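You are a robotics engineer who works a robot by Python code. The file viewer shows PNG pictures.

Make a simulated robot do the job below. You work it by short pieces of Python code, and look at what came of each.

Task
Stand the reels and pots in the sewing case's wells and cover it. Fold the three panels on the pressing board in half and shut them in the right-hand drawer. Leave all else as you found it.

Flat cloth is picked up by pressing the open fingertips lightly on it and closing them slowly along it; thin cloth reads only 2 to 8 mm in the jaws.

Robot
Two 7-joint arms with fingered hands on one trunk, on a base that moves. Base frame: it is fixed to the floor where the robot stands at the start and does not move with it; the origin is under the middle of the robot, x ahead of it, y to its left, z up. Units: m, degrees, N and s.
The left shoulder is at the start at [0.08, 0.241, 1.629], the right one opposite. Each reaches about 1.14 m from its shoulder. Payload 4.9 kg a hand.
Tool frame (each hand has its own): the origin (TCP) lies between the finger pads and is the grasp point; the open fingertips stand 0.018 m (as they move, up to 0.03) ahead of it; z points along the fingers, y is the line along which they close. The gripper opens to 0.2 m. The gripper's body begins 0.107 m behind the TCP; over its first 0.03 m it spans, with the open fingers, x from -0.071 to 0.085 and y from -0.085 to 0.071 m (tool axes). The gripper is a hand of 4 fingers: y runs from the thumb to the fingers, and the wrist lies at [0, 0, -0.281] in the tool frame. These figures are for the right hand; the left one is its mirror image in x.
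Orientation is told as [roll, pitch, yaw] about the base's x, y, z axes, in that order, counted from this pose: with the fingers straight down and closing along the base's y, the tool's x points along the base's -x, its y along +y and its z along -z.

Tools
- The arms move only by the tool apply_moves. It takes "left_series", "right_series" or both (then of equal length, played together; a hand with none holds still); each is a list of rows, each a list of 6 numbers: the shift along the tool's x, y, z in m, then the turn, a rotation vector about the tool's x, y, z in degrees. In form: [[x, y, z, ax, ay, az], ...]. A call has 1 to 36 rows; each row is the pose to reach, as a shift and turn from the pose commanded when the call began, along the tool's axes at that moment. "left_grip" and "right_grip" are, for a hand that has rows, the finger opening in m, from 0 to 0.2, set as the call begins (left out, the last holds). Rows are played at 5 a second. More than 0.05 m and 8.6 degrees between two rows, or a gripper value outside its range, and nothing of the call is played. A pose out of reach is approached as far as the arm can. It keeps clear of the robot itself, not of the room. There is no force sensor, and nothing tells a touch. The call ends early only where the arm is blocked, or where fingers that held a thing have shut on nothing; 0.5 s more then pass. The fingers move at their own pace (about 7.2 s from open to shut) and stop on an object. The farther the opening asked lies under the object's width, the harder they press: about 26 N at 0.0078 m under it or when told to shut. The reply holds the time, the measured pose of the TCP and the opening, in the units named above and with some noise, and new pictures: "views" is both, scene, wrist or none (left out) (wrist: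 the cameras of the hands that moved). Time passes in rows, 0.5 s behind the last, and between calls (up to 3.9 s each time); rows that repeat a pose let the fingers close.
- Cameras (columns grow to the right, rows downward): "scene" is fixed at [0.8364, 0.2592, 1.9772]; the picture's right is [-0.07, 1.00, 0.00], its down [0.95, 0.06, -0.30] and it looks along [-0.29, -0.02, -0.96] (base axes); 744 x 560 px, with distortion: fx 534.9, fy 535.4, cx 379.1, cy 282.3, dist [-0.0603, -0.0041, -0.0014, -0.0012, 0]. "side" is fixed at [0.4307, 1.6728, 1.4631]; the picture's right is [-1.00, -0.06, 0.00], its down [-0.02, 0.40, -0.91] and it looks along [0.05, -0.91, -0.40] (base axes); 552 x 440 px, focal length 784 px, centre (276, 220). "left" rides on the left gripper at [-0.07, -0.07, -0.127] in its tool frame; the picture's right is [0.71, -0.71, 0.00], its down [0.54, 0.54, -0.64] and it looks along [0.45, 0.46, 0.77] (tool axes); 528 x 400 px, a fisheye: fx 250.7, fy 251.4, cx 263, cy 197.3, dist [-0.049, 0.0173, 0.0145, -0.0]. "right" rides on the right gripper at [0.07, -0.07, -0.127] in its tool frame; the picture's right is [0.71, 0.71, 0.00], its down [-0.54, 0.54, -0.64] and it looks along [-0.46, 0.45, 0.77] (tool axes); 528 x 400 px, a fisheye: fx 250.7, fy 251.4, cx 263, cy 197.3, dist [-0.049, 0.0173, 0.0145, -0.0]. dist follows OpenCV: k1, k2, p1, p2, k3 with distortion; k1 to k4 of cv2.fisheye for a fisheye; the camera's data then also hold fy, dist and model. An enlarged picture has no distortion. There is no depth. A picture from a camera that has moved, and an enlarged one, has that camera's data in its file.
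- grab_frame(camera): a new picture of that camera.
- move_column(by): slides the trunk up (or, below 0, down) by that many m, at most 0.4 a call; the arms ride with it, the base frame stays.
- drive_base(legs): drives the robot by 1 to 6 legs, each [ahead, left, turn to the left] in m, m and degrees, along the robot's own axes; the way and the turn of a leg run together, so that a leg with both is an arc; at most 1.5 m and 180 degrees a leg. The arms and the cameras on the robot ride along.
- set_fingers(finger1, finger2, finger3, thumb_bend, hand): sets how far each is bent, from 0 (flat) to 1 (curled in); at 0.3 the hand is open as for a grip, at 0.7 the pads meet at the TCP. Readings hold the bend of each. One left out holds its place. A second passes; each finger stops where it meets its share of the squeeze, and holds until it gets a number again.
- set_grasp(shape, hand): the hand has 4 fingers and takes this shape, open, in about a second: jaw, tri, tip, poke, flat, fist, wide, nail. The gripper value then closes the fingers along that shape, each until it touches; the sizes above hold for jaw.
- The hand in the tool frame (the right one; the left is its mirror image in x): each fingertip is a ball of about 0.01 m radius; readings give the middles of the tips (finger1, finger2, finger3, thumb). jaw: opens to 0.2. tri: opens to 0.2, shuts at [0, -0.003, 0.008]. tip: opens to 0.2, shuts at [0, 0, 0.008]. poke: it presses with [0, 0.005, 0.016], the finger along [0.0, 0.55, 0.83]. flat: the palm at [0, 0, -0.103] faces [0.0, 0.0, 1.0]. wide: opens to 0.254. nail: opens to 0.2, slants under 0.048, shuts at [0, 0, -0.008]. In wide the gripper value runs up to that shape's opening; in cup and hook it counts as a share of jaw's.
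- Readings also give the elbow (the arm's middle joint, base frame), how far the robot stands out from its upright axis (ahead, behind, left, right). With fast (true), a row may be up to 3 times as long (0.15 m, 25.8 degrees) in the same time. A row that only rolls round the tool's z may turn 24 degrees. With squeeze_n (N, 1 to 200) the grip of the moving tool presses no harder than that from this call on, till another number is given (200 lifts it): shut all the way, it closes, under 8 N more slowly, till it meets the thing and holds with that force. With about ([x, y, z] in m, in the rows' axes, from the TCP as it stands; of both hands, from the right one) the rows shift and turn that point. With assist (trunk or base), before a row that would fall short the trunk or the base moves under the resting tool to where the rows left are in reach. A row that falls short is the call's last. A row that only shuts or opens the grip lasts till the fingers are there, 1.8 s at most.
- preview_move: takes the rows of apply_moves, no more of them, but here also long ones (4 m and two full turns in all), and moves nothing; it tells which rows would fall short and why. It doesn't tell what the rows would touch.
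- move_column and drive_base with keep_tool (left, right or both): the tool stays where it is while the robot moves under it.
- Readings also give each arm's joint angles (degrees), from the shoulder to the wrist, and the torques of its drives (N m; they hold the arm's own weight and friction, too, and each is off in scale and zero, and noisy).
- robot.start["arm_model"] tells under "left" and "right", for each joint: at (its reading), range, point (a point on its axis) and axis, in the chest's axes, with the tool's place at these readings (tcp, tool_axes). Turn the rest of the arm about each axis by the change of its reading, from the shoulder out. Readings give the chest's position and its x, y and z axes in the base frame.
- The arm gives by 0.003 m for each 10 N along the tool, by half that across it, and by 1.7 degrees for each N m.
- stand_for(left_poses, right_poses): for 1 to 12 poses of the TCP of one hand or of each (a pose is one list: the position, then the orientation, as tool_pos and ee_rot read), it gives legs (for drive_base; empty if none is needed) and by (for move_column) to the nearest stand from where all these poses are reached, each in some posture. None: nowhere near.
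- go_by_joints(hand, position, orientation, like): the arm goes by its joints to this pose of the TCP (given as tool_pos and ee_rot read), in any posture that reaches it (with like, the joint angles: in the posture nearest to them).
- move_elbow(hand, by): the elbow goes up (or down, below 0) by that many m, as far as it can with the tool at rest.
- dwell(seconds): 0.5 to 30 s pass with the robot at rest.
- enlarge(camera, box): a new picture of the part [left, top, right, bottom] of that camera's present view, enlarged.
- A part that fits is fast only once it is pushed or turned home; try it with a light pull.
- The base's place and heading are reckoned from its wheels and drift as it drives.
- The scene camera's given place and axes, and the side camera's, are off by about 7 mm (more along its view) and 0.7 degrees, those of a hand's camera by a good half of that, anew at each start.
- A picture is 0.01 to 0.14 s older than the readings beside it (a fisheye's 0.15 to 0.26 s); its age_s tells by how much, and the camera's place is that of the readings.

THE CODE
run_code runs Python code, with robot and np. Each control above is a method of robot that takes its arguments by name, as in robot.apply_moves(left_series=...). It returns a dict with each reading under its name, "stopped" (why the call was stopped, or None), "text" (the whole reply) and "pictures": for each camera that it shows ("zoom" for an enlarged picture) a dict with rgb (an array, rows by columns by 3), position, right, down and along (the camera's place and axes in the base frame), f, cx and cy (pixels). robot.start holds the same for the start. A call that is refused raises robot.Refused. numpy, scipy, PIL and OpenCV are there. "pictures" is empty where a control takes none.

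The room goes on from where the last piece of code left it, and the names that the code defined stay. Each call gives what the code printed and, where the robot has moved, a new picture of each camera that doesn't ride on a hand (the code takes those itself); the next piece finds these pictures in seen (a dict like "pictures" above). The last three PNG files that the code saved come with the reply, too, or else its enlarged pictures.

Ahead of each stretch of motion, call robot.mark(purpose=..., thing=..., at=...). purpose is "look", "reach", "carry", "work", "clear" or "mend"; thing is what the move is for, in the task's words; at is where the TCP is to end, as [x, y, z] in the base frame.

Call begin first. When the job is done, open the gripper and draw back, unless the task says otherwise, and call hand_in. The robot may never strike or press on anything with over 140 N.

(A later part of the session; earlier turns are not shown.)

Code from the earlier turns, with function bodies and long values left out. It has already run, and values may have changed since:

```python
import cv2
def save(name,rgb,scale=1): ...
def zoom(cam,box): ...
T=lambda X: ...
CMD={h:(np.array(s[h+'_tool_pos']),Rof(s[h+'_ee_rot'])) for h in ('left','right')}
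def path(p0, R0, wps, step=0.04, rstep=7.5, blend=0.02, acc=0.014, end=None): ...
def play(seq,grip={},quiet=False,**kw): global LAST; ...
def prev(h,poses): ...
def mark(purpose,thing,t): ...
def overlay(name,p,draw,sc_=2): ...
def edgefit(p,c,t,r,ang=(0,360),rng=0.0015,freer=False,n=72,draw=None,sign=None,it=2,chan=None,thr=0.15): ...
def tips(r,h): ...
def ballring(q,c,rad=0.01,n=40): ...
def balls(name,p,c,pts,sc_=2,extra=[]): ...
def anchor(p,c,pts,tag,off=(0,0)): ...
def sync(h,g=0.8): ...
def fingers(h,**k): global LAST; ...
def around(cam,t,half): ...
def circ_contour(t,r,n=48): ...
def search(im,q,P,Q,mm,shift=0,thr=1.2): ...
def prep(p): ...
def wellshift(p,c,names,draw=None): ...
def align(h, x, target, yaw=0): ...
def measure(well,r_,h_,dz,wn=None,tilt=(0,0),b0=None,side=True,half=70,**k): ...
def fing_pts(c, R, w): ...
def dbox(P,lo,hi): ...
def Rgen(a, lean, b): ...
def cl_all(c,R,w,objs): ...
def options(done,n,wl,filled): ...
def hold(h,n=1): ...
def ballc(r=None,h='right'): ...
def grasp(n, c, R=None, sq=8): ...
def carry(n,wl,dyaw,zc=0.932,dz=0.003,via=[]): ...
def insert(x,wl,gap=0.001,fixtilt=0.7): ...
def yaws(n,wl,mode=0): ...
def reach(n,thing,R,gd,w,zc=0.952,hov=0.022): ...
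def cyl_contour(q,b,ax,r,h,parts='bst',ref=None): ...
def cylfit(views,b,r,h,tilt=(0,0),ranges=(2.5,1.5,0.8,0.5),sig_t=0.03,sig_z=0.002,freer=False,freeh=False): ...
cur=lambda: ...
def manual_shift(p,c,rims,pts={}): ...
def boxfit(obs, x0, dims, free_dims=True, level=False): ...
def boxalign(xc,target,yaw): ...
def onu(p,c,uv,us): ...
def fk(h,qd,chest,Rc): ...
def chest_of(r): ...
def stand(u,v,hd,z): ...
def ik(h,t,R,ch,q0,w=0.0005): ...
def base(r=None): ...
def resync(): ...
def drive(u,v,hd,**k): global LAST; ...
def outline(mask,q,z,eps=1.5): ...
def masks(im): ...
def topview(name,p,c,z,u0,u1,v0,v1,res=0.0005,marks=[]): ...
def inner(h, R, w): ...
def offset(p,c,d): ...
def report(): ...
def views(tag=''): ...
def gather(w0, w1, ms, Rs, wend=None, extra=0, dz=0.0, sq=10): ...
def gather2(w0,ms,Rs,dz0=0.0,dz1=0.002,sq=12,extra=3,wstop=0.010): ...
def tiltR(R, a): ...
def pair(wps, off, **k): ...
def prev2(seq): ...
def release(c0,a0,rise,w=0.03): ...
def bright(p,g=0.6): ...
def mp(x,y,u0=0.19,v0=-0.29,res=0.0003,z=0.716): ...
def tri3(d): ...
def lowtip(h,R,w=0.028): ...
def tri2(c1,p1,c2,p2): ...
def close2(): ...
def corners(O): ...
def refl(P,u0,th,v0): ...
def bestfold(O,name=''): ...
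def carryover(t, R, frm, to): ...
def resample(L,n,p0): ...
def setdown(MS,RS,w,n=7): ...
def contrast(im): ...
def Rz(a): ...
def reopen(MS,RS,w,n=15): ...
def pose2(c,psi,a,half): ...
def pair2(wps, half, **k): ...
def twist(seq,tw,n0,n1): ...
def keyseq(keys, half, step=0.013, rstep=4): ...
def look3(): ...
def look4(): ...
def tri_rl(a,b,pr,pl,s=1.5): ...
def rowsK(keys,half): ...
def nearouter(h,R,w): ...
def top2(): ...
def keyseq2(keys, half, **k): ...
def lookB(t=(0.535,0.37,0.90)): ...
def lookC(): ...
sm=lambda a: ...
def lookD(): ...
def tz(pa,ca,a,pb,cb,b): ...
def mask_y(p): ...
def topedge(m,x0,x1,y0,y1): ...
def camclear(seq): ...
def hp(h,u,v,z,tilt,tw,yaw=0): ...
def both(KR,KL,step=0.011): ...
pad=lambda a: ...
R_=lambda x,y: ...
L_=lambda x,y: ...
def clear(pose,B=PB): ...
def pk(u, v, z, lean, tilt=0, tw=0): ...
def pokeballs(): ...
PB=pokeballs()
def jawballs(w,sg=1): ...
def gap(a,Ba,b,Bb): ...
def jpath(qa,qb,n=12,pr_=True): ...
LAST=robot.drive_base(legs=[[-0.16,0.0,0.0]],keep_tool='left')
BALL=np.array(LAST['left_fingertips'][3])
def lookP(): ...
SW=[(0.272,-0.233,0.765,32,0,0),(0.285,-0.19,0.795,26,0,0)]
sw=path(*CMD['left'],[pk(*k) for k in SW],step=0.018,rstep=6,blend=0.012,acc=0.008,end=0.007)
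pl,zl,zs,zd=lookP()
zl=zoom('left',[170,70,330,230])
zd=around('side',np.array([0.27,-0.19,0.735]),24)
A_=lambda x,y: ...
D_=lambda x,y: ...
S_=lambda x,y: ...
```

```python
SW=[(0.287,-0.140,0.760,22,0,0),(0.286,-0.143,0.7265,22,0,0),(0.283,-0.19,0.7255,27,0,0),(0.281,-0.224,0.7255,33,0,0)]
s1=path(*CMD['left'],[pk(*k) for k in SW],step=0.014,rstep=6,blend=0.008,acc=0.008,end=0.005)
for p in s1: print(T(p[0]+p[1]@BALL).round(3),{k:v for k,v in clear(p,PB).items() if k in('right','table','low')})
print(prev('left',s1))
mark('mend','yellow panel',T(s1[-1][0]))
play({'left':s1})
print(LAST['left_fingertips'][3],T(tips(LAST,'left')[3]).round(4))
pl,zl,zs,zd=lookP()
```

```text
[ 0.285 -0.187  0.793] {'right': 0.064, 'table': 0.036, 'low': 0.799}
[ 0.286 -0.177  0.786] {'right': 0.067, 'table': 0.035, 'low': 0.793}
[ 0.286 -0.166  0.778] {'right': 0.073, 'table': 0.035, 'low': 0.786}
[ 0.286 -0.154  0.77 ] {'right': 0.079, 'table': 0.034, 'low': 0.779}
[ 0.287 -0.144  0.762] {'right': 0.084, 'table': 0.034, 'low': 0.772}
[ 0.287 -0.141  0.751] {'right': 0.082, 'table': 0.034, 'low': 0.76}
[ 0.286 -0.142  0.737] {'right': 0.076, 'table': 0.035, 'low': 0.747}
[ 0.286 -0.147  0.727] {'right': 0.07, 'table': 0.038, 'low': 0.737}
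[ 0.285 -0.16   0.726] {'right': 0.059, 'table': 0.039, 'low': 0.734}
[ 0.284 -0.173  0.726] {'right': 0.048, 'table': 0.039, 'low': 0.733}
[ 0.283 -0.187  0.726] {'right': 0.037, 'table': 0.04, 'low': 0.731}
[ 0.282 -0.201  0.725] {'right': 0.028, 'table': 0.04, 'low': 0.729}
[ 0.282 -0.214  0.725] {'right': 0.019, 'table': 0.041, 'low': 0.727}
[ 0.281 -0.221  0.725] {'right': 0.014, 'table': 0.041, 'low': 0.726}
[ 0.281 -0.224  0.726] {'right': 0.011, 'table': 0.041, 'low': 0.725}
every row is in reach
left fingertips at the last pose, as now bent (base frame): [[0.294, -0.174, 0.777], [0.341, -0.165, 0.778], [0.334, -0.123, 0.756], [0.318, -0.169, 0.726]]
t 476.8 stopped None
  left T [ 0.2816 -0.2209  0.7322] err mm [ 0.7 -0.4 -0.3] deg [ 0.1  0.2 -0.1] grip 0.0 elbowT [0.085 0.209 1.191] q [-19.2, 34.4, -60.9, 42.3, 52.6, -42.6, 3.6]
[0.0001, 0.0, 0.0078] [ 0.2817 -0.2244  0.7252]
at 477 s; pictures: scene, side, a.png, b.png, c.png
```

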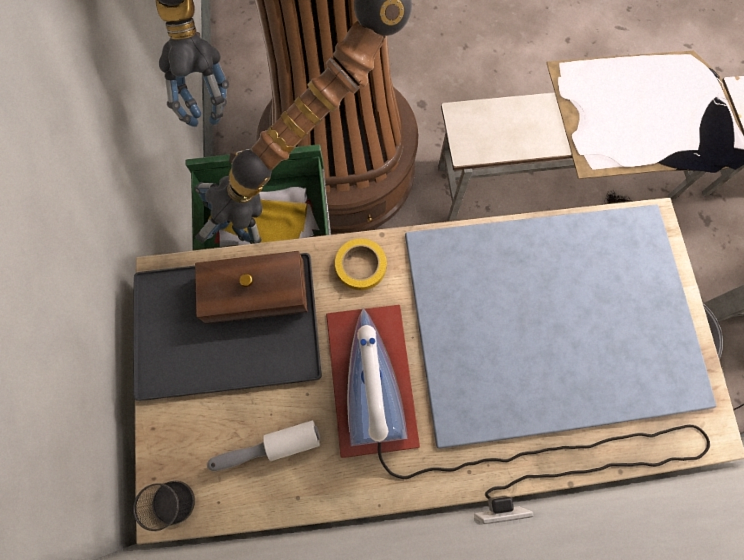

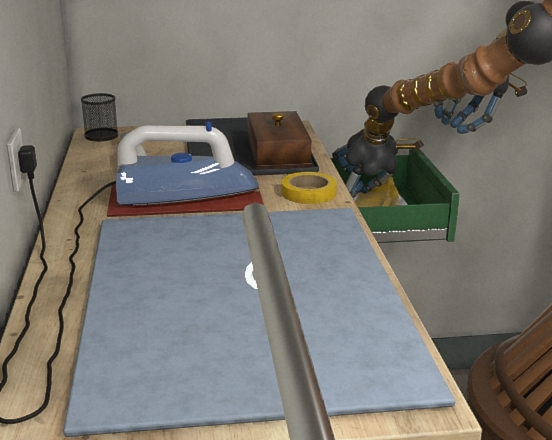

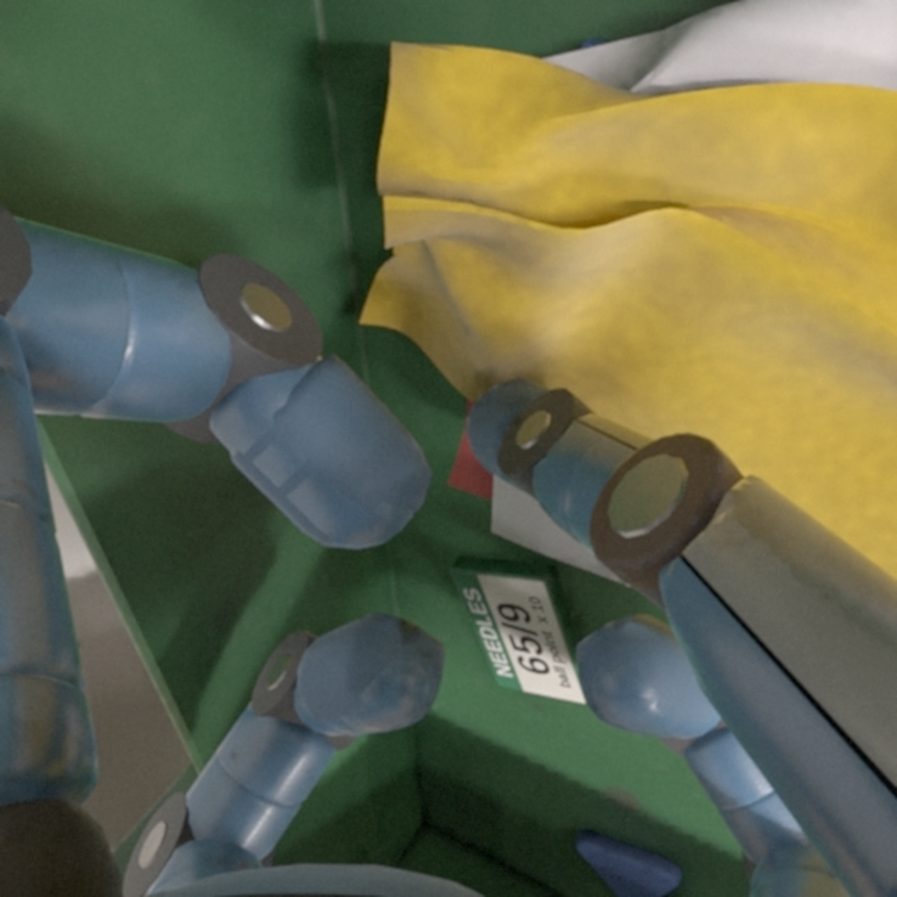

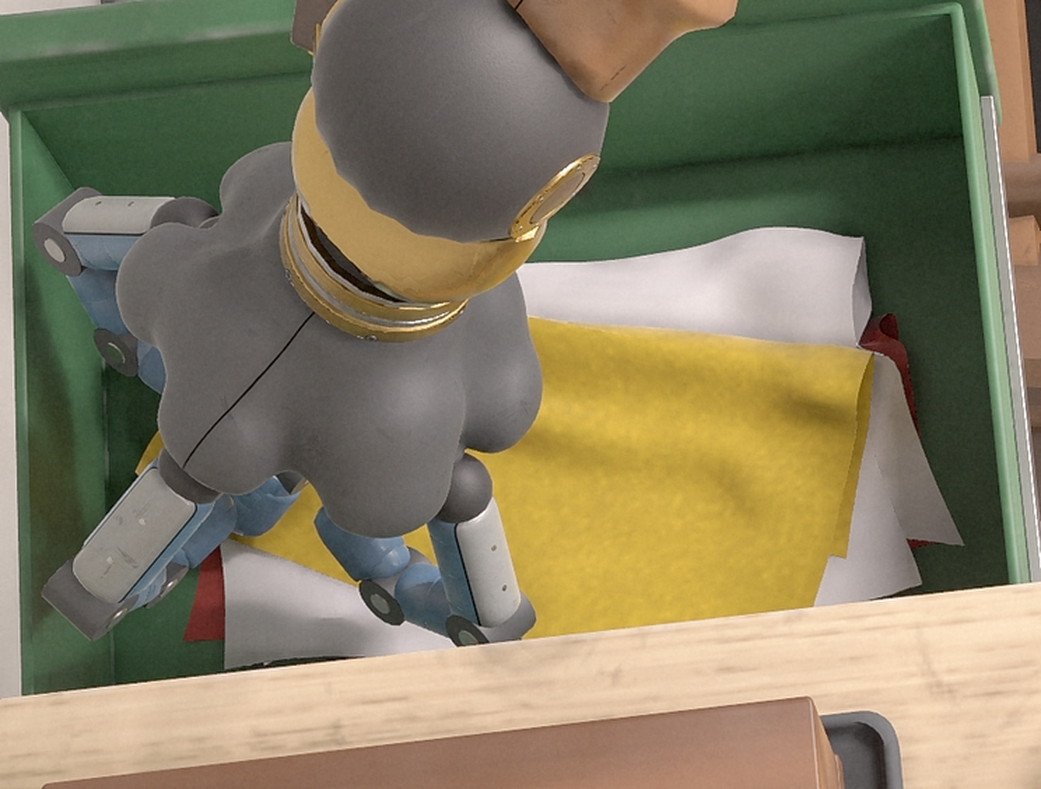

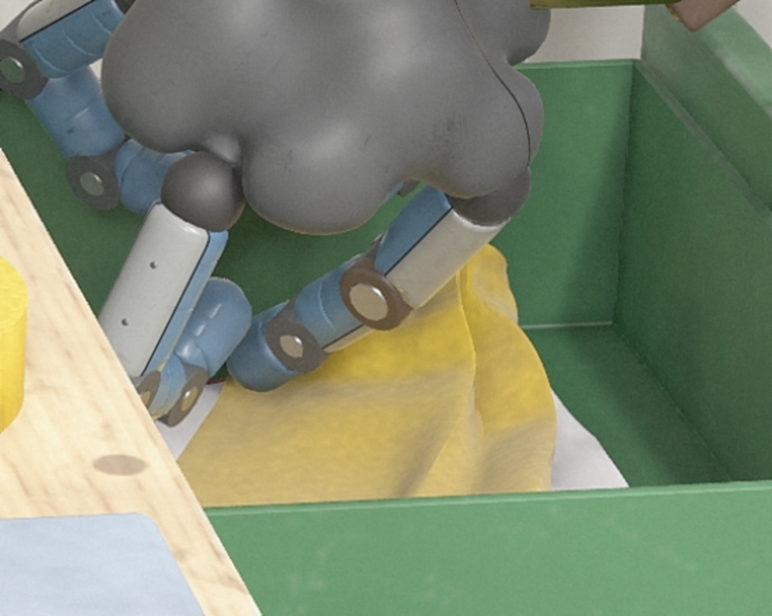

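```python
SW=[(0.283,-0.224,0.765,31,0,0),(0.295,-0.14,0.82,18,3,0),(0.30,-0.085,0.84,10,6,0)]
s1=path(*CMD['left'],[pk(*k) for k in SW],step=0.028,rstep=6,blend=0.02,acc=0.01,end=0.009)
print([min(clear(p,PB)[k] for k in ('front','right','table','left')) for p in s1])
mark('mend','yellow panel',T(s1[-1][0]))
play({'left':s1})
pl=robot.grab_frame(camera='left')['pictures']['left']
zs=zoom('scene',[195,175,330,255]); zd=around('side',np.array([0.27,-0.17,0.745]),30)
topview('a.png',bright(pl,0.7),'left',0.72,0.17,0.40,-0.29,0.05,res=0.0003)
save('b.png',np.hstack([cv2.resize(bright(pl,0.7)['rgb'],(792,600)),cv2.resize(bright(zs,0.7)['rgb'],(792,600))]),1); save('c.png',bright(zd,0.7)['rgb'],1.4)
```

```text
[0.012, 0.015, 0.023, 0.036, 0.034, 0.032, 0.031, 0.036, 0.042, 0.046, 0.047]
t 479.5 stopped None
  left T [ 0.3    -0.0851  0.8479] err mm [ 0.9 -0.5  0.2] deg [ 0.  -0.1 -0.1] grip 0.0 elbowT [0.094 0.309 1.176] q [3.9, 32.4, -74.9, 78.5, 27.0, -82.1, 24.0]
at 479 s; pictures: scene, side, a.png, b.png, c.png
```

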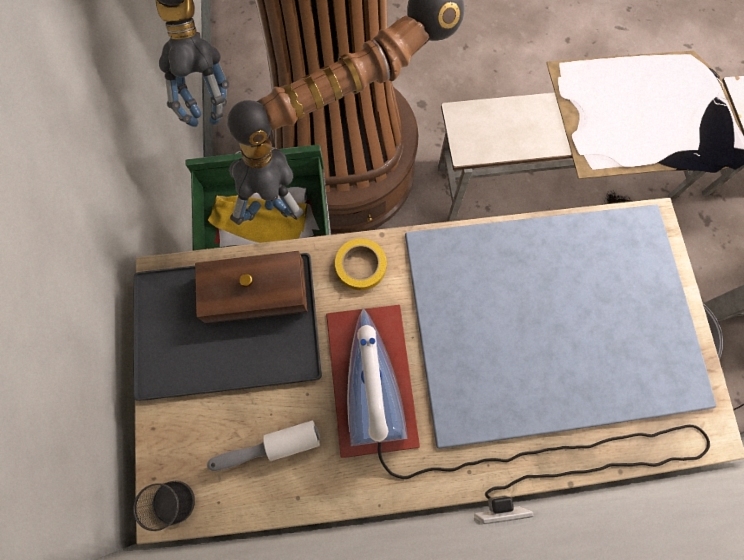

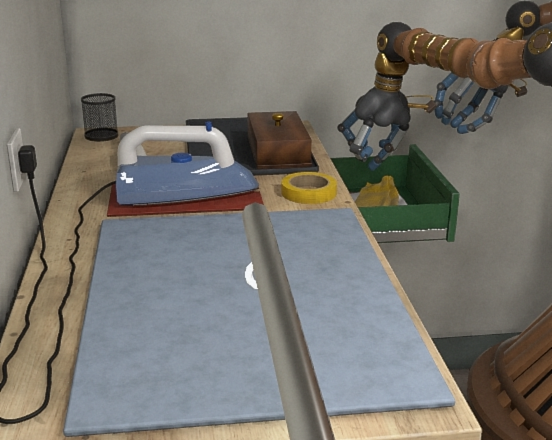

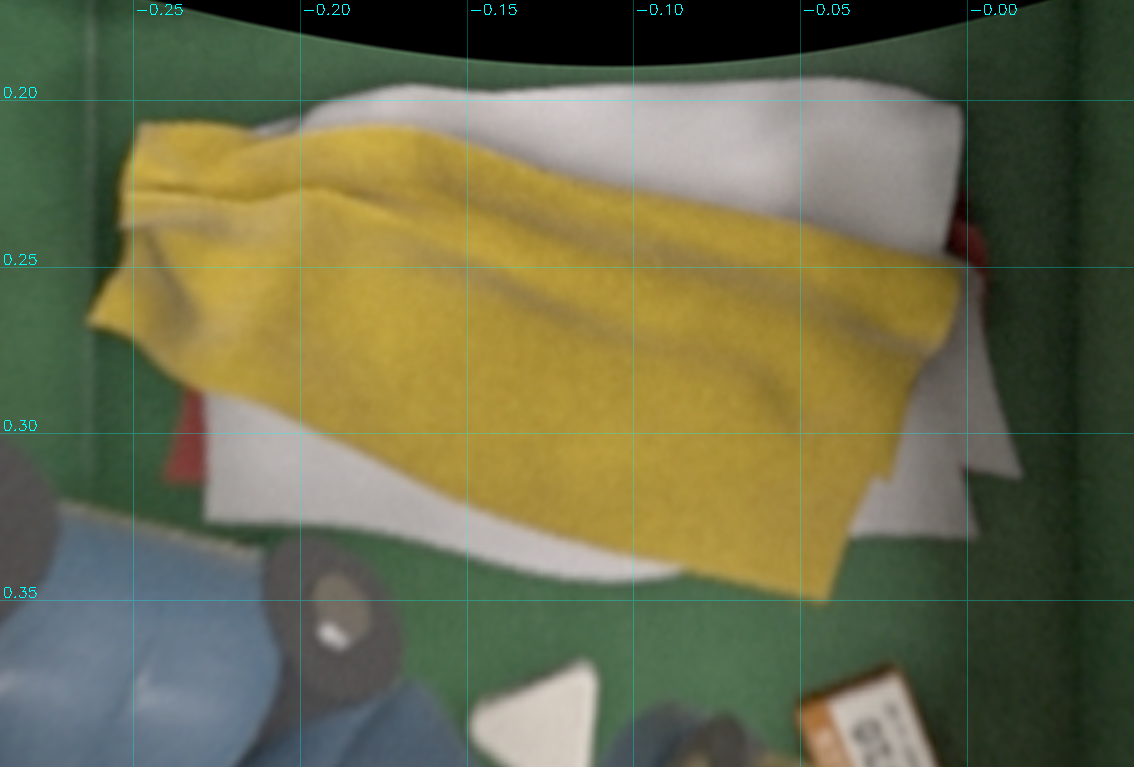

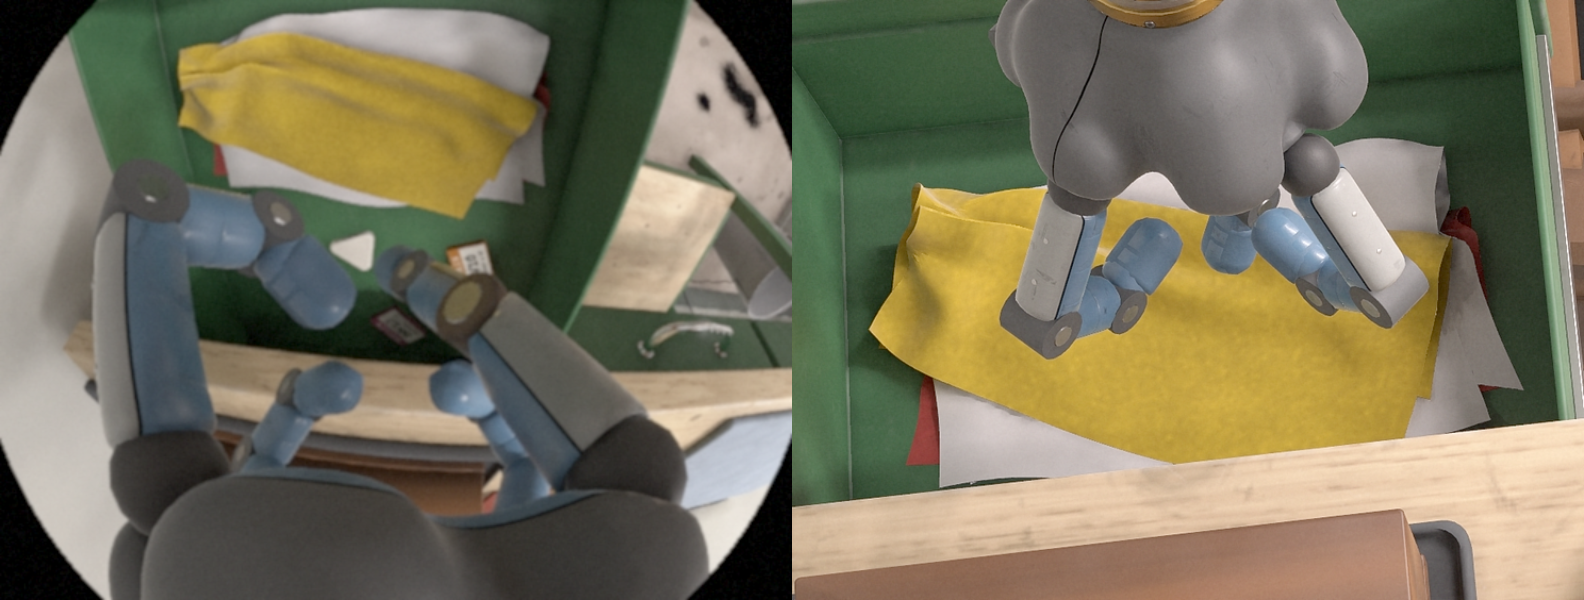

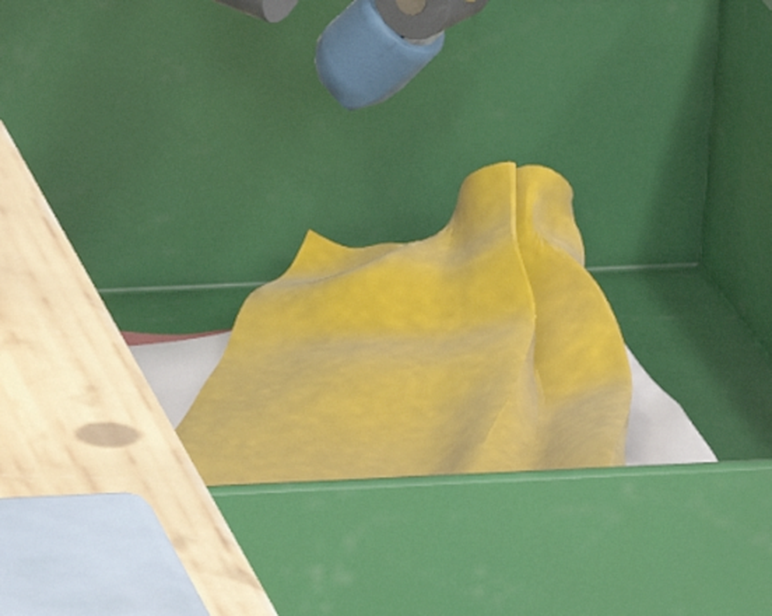

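```python
SW=[(0.284,-0.078,0.775,10,0,0),(0.281,-0.076,0.7245,10,-3,0),(0.247,-0.060,0.7245,10,-6,0)]
s1=path(*CMD['left'],[pk(*k) for k in SW[:2]],step=0.024,rstep=6,blend=0.015,acc=0.01,end=0.004)
s2=path(*s1[-1],[pk(*SW[2])],step=0.009,rstep=6,acc=0.005,end=0.004)
for p in s1+s2: print(T(p[0]+p[1]@BALL).round(3),{k:v for k,v in clear(p,PB).items() if k in('front','left','table','low')})
print(prev('left',s1+s2))
mark('mend','yellow panel',T(s2[-1][0]))
tqa=np.array(LAST['left_joint torques'])
play({'left':s1+s2})
print(LAST['left_fingertips'][3],T(tips(LAST,'left')[3]).round(4),(np.array(LAST['left_joint torques'])-tqa).round(2))
pl=robot.grab_frame(camera='left')['pictures']['left']
zs=zoom('scene',[195,175,330,255]); zl=zoom('left',[130,70,400,340])
topview('a.png',bright(pl,0.7),'left',0.716,0.17,0.40,-0.29,0.05,res=0.0003)
save('b.png',bright(zs,0.7)['rgb'],1.4); save('c.png',bright(zl,0.7)['rgb'],1.5)
```

```text
[ 0.299 -0.085  0.836] {'front': 0.093, 'left': 0.098, 'table': 0.045, 'low': 0.857}
[ 0.296 -0.083  0.824] {'front': 0.084, 'left': 0.088, 'table': 0.039, 'low': 0.846}
[ 0.291 -0.081  0.804] {'front': 0.07, 'left': 0.073, 'table': 0.033, 'low': 0.826}
[ 0.286 -0.079  0.784] {'front': 0.057, 'left': 0.056, 'table': 0.035, 'low': 0.804}
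[ 0.284 -0.078  0.766] {'front': 0.049, 'left': 0.043, 'table': 0.036, 'low': 0.786}
[ 0.283 -0.077  0.751] {'front': 0.046, 'left': 0.035, 'table': 0.037, 'low': 0.77}
[ 0.282 -0.077  0.74 ] {'front': 0.046, 'left': 0.033, 'table': 0.04, 'low': 0.758}
[ 0.281 -0.076  0.731] {'front': 0.046, 'left': 0.032, 'table': 0.043, 'low': 0.75}
[ 0.281 -0.076  0.726] {'front': 0.042, 'left': 0.032, 'table': 0.045, 'low': 0.745}
[ 0.281 -0.076  0.724] {'front': 0.041, 'left': 0.032, 'table': 0.046, 'low': 0.743}
[ 0.279 -0.075  0.724] {'front': 0.04, 'left': 0.031, 'table': 0.048, 'low': 0.743}
[ 0.274 -0.073  0.724] {'front': 0.039, 'left': 0.029, 'table': 0.052, 'low': 0.742}
[ 0.267 -0.069  0.724] {'front': 0.033, 'left': 0.026, 'table': 0.059, 'low': 0.742}
[ 0.26  -0.066  0.724] {'front': 0.026, 'left': 0.022, 'table': 0.065, 'low': 0.741}
[ 0.253 -0.063  0.724] {'front': 0.02, 'left': 0.019, 'table': 0.071, 'low': 0.741}
[ 0.248 -0.061  0.724] {'front': 0.016, 'left': 0.017, 'table': 0.075, 'low': 0.74}
[ 0.247 -0.06   0.724] {'front': 0.015, 'left': 0.017, 'table': 0.076, 'low': 0.74}
every row is in reach
left fingertips at the last pose, as now bent (base frame): [[0.239, -0.037, 0.774], [0.286, -0.029, 0.77], [0.278, 0.018, 0.766], [0.254, -0.014, 0.724]]
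t 483.2 stopped None
  left T [ 0.2482 -0.0599  0.7318] err mm [ 0.5 -0.3 -0.5] deg [-0.1 -0.1  0. ] grip 0.0 elbowT [0.074 0.289 1.166] q [-0.8, 29.5, -71.8, 60.9, 36.7, -72.5, 13.5]
[0.0001, 0.0, 0.0078] [ 0.2475 -0.0603  0.724 ] [-0.7   0.79 -1.54 -0.66  0.33 -0.28  0.01]
at 483 s; pictures: scene, side, a.png, b.png, c.png
```

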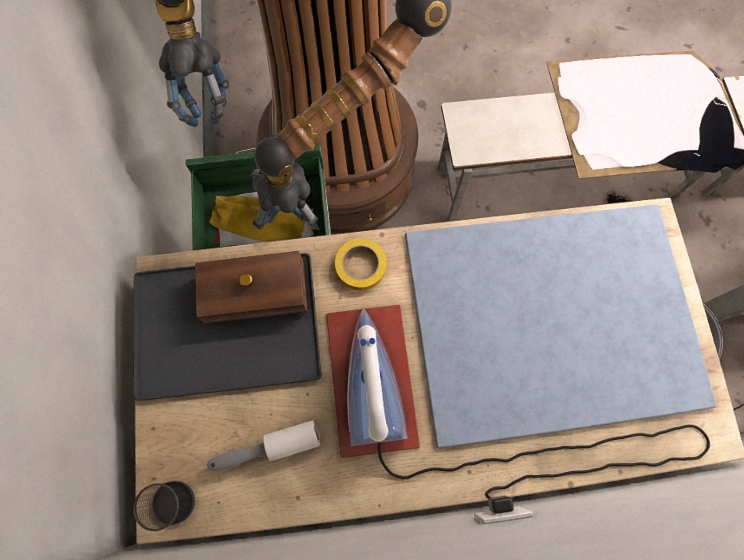

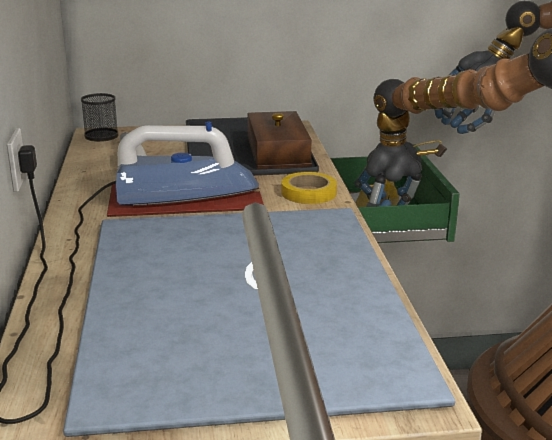

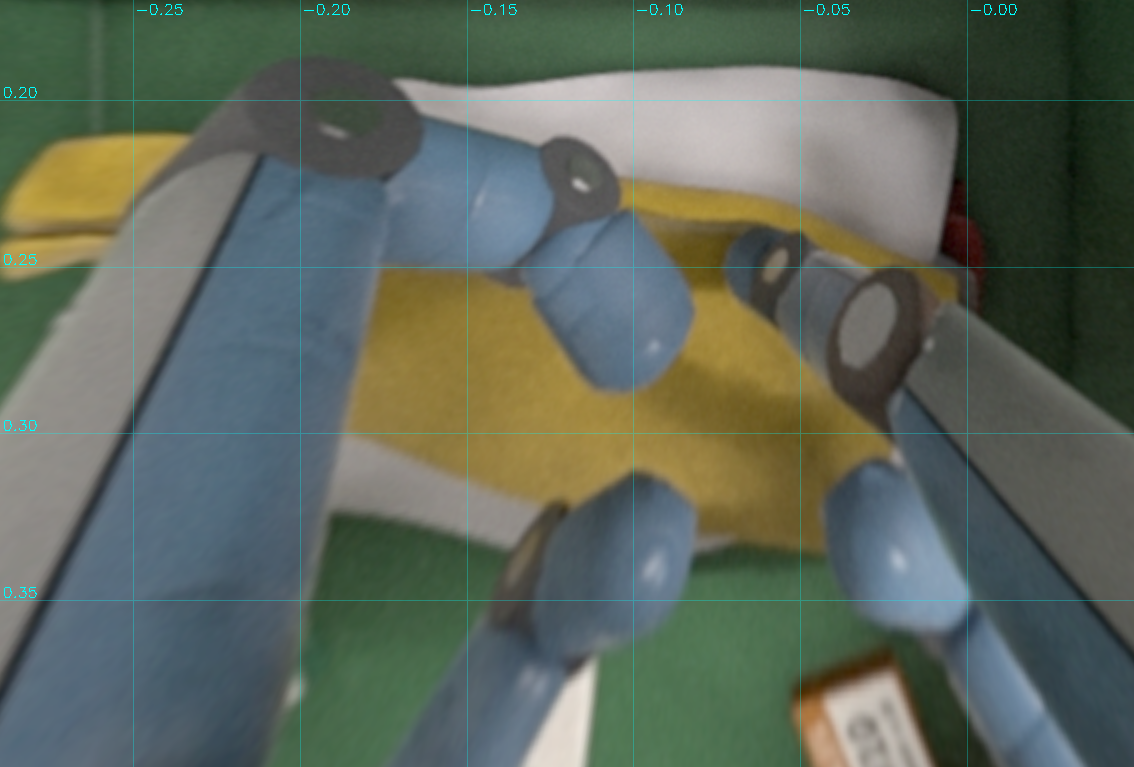

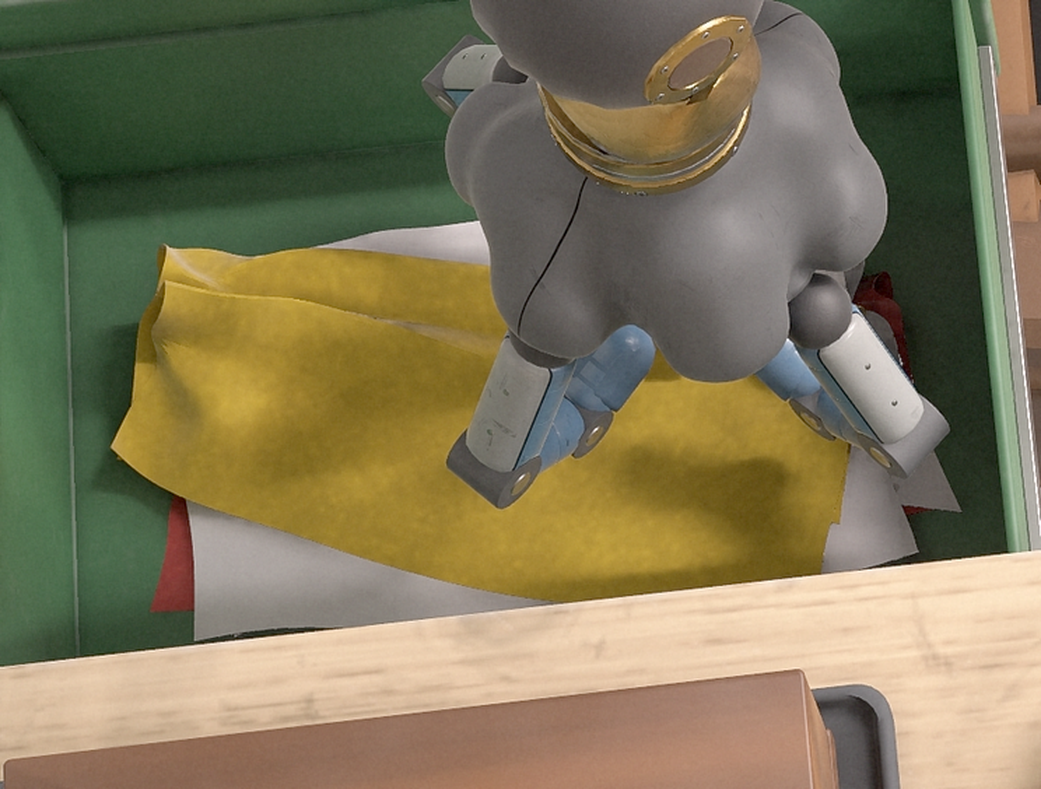

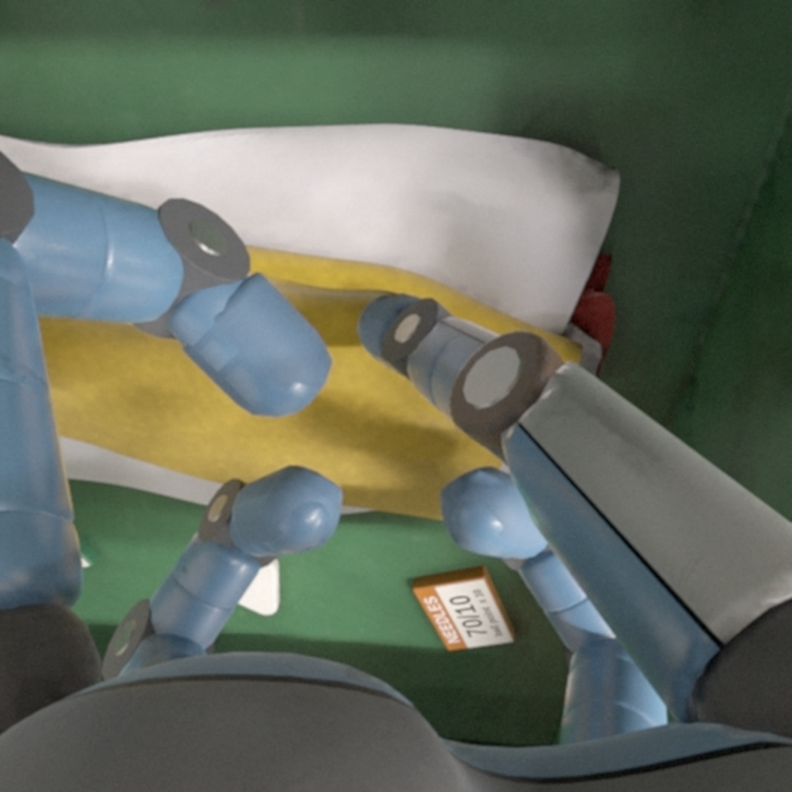

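```python
import linecache,re
ks=[k for k in linecache.cache if str(k).startswith('code')]; ks.sort(key=lambda s:int(s[4:]))
print(len(ks))
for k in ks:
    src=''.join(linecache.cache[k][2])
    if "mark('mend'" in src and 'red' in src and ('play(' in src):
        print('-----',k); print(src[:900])
zs=zoom('scene',[270,195,325,245]); save('a.png',bright(zs,0.7)['rgb'],1.4)
```

```text
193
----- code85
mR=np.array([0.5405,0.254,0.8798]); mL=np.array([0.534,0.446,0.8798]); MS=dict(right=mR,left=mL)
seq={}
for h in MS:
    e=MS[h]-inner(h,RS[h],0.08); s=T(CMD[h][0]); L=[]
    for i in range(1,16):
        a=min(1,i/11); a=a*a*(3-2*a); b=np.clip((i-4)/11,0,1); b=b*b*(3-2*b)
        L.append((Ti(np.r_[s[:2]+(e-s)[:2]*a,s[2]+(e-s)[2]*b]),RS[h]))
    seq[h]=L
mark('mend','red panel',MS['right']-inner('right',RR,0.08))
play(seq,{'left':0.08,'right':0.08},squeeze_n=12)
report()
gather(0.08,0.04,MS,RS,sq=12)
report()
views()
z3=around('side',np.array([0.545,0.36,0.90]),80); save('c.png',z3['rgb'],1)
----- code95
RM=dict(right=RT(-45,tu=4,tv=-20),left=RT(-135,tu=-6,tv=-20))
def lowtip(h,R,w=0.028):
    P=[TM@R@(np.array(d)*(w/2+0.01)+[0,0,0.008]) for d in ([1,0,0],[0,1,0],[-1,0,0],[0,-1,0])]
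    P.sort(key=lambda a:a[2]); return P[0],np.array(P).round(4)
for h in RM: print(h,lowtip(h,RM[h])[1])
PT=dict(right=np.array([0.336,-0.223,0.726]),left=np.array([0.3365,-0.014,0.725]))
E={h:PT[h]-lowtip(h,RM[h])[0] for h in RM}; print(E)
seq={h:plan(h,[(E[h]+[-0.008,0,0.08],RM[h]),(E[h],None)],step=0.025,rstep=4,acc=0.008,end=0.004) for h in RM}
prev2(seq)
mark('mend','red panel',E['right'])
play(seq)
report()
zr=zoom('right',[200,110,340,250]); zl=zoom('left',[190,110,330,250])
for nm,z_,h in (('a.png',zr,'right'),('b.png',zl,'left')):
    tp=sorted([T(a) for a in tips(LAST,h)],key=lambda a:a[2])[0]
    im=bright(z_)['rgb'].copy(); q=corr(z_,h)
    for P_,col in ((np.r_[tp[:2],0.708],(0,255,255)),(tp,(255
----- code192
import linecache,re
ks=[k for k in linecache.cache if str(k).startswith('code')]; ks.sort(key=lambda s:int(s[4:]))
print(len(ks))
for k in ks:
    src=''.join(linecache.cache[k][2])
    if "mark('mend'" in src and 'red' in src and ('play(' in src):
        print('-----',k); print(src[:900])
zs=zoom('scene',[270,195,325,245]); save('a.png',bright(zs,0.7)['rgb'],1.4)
at 483 s; pictures: a.png
```

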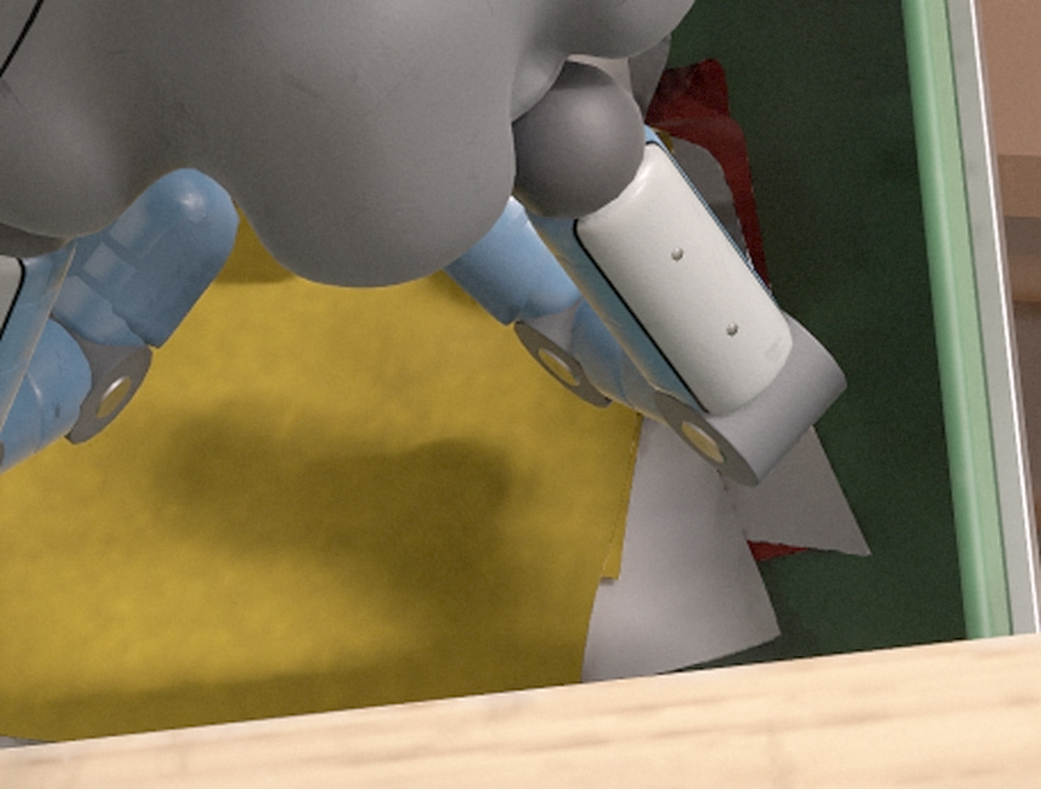

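```python
SW=[(0.251,-0.062,0.746,10,-5,0),(0.283,-0.082,0.744,10,-3,0),(0.286,-0.084,0.7203,10,-3,0)]
s1=path(*CMD['left'],[pk(*k) for k in SW],step=0.016,rstep=6,blend=0.01,acc=0.008,end=0.003)
s2=path(*s1[-1],[pk(0.267,-0.077,0.7203,10,-4,0)],step=0.007,rstep=6,acc=0.004,end=0.004)
print([min(clear(p,PB)[k] for k in ('front','right','table','left')) for p in s1+s2])
mark('mend','yellow panel',T(s2[-1][0]))
tqa=np.array(LAST['left_joint torques'])
play({'left':s1+s2})
print(LAST['left_fingertips'][3],T(tips(LAST,'left')[3]).round(4),(np.array(LAST['left_joint torques'])-tqa).round(2))
pl=robot.grab_frame(camera='left')['pictures']['left']
zs=zoom('scene',[195,175,330,255]); zl=zoom('left',[130,70,400,340])
topview('a.png',bright(pl,0.7),'left',0.716,0.17,0.40,-0.29,0.05,res=0.0003)
save('b.png',bright(zs,0.7)['rgb'],1.4); save('c.png',bright(zl,0.7)['rgb'],1.5)
```

```text
[0.015, 0.017, 0.023, 0.031, 0.037, 0.039, 0.04, 0.04, 0.04, 0.039, 0.037, 0.035, 0.034, 0.033]
t 486.5 stopped None
  left T [ 0.2684 -0.0773  0.7284] err mm [ 0.9 -0.8  0.3] deg [0.1 0.  0.1] grip 0.0 elbowT [0.088 0.266 1.178] q [-6.1, 32.4, -70.3, 55.4, 38.0, -69.1, 14.5]
[0.0001, 0.0, 0.0078] [ 0.2679 -0.0778  0.7206] [-0.02  0.96 -0.26 -0.88  0.01  0.1  -0.13]
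at 487 s; pictures: scene, side, a.png, b.png, c.png
```

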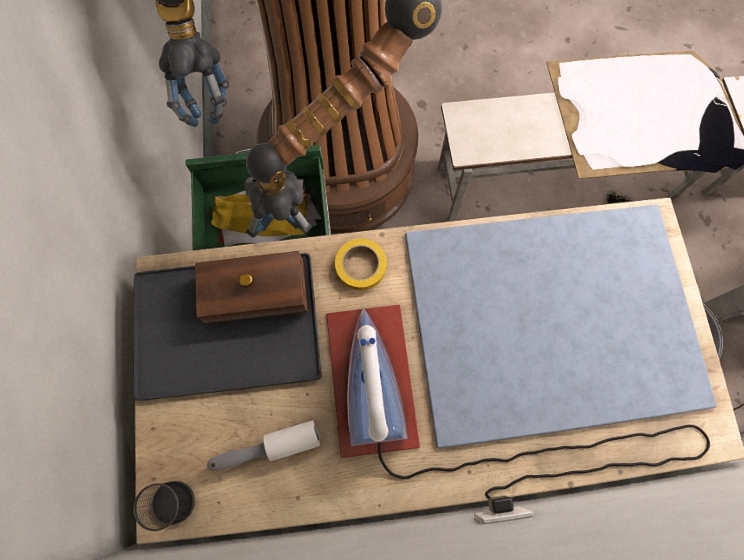

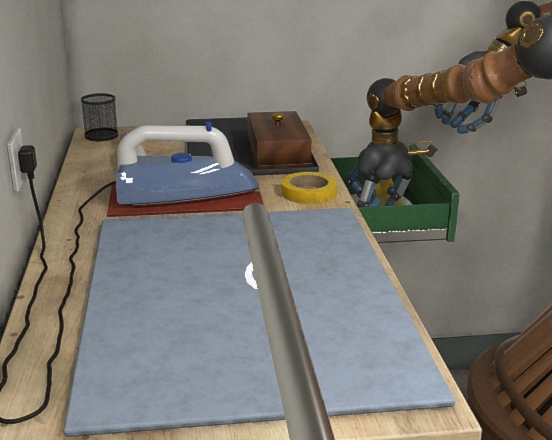

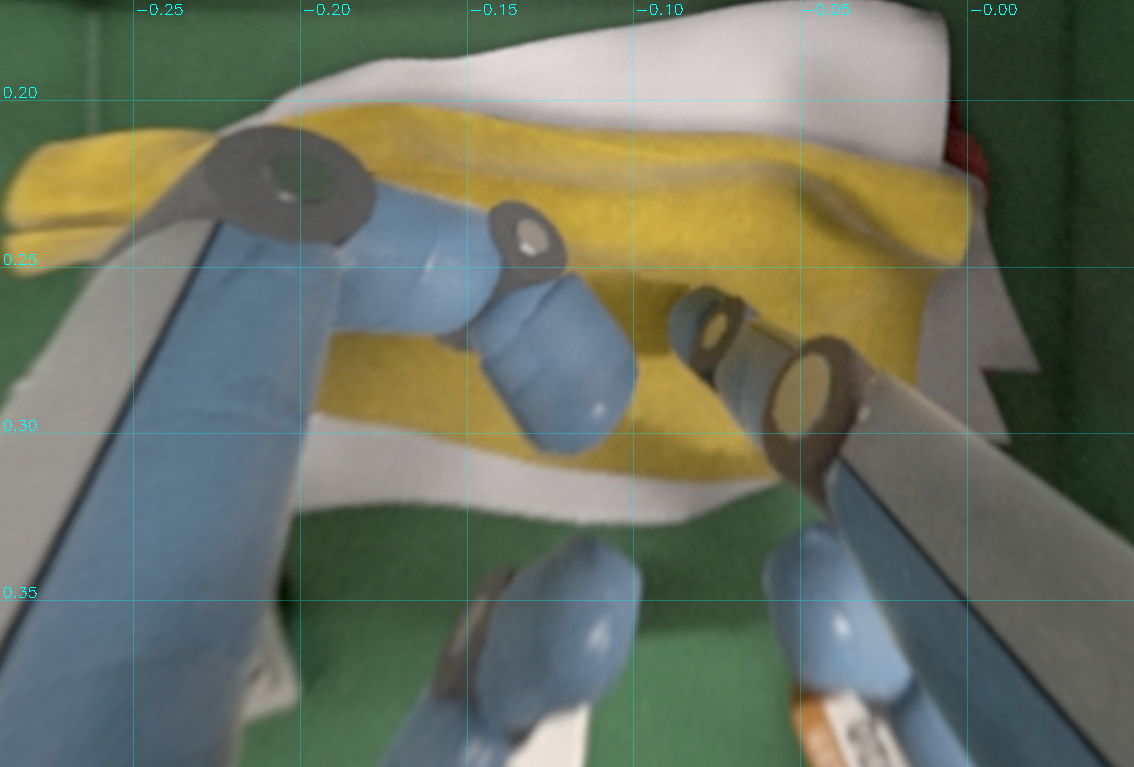

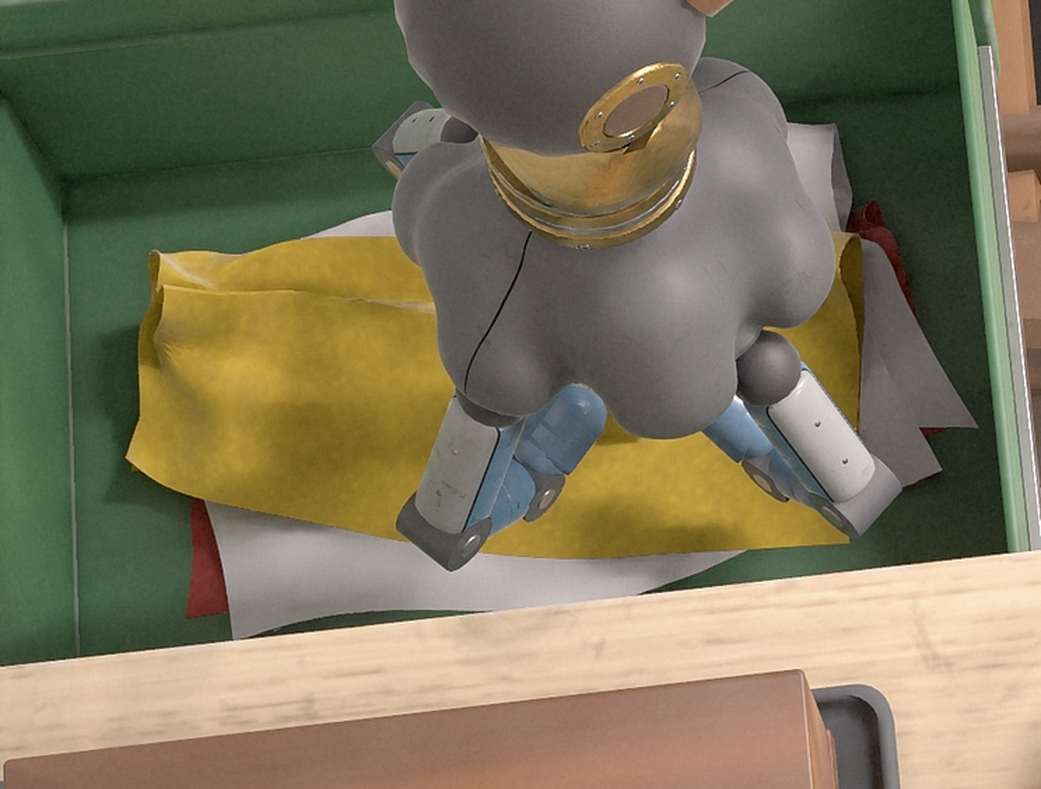

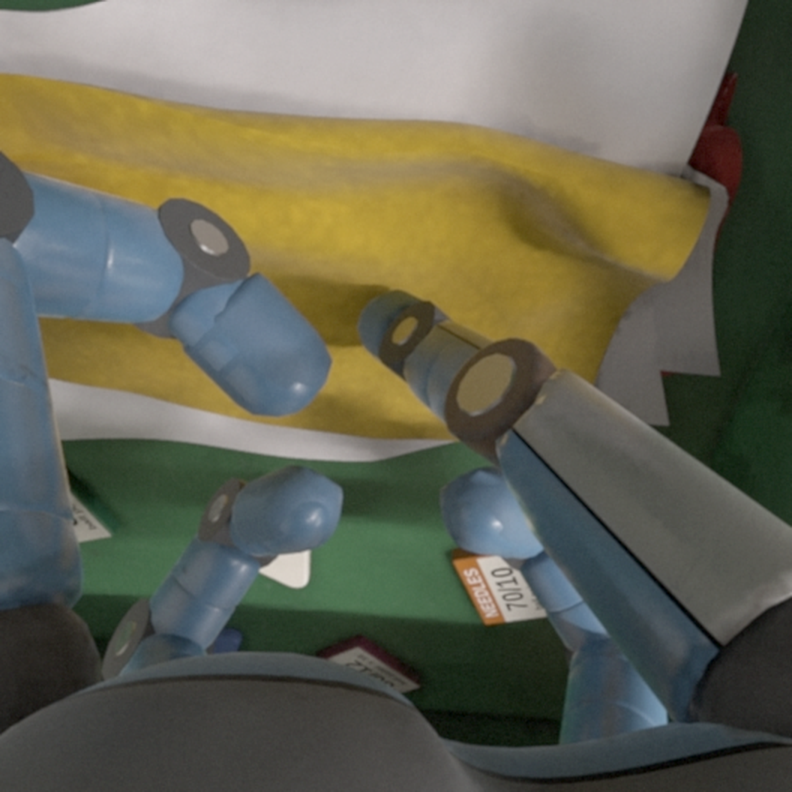

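```python
SW=[(0.268,-0.077,0.76,10,-3,0),(0.285,-0.045,0.86,6,4,0)]
s1=path(*CMD['left'],[pk(*k) for k in SW],step=0.03,rstep=6,blend=0.02,acc=0.01,end=0.01)
print([min(clear(p,PB)[k] for k in ('front','right','table','left')) for p in s1])
mark('clear','yellow panel',T(s1[-1][0]))
play({'left':s1})
pl=robot.grab_frame(camera='left')['pictures']['left']
zs=zoom('scene',[195,170,330,255]); zl=zoom('left',[215,20,375,180])
topview('a.png',bright(pl,0.7),'left',0.714,0.15,0.40,-0.29,0.05,res=0.0003)
save('b.png',bright(zs,0.7)['rgb'],1.4); save('c.png',bright(zl,0.7)['rgb'],1.6)
```

```text
[0.033, 0.033, 0.037, 0.046, 0.048, 0.06, 0.068, 0.07]
t 488.6 stopped None
  left T [ 0.2844 -0.045   0.868 ] err mm [-0.   0.   0.2] deg [-0.1 -0.1 -0. ] grip 0.0 elbowT [0.087 0.332 1.171] q [9.6, 31.4, -77.8, 84.8, 26.8, -90.1, 23.3]
at 489 s; pictures: scene, side, a.png, b.png, c.png
```

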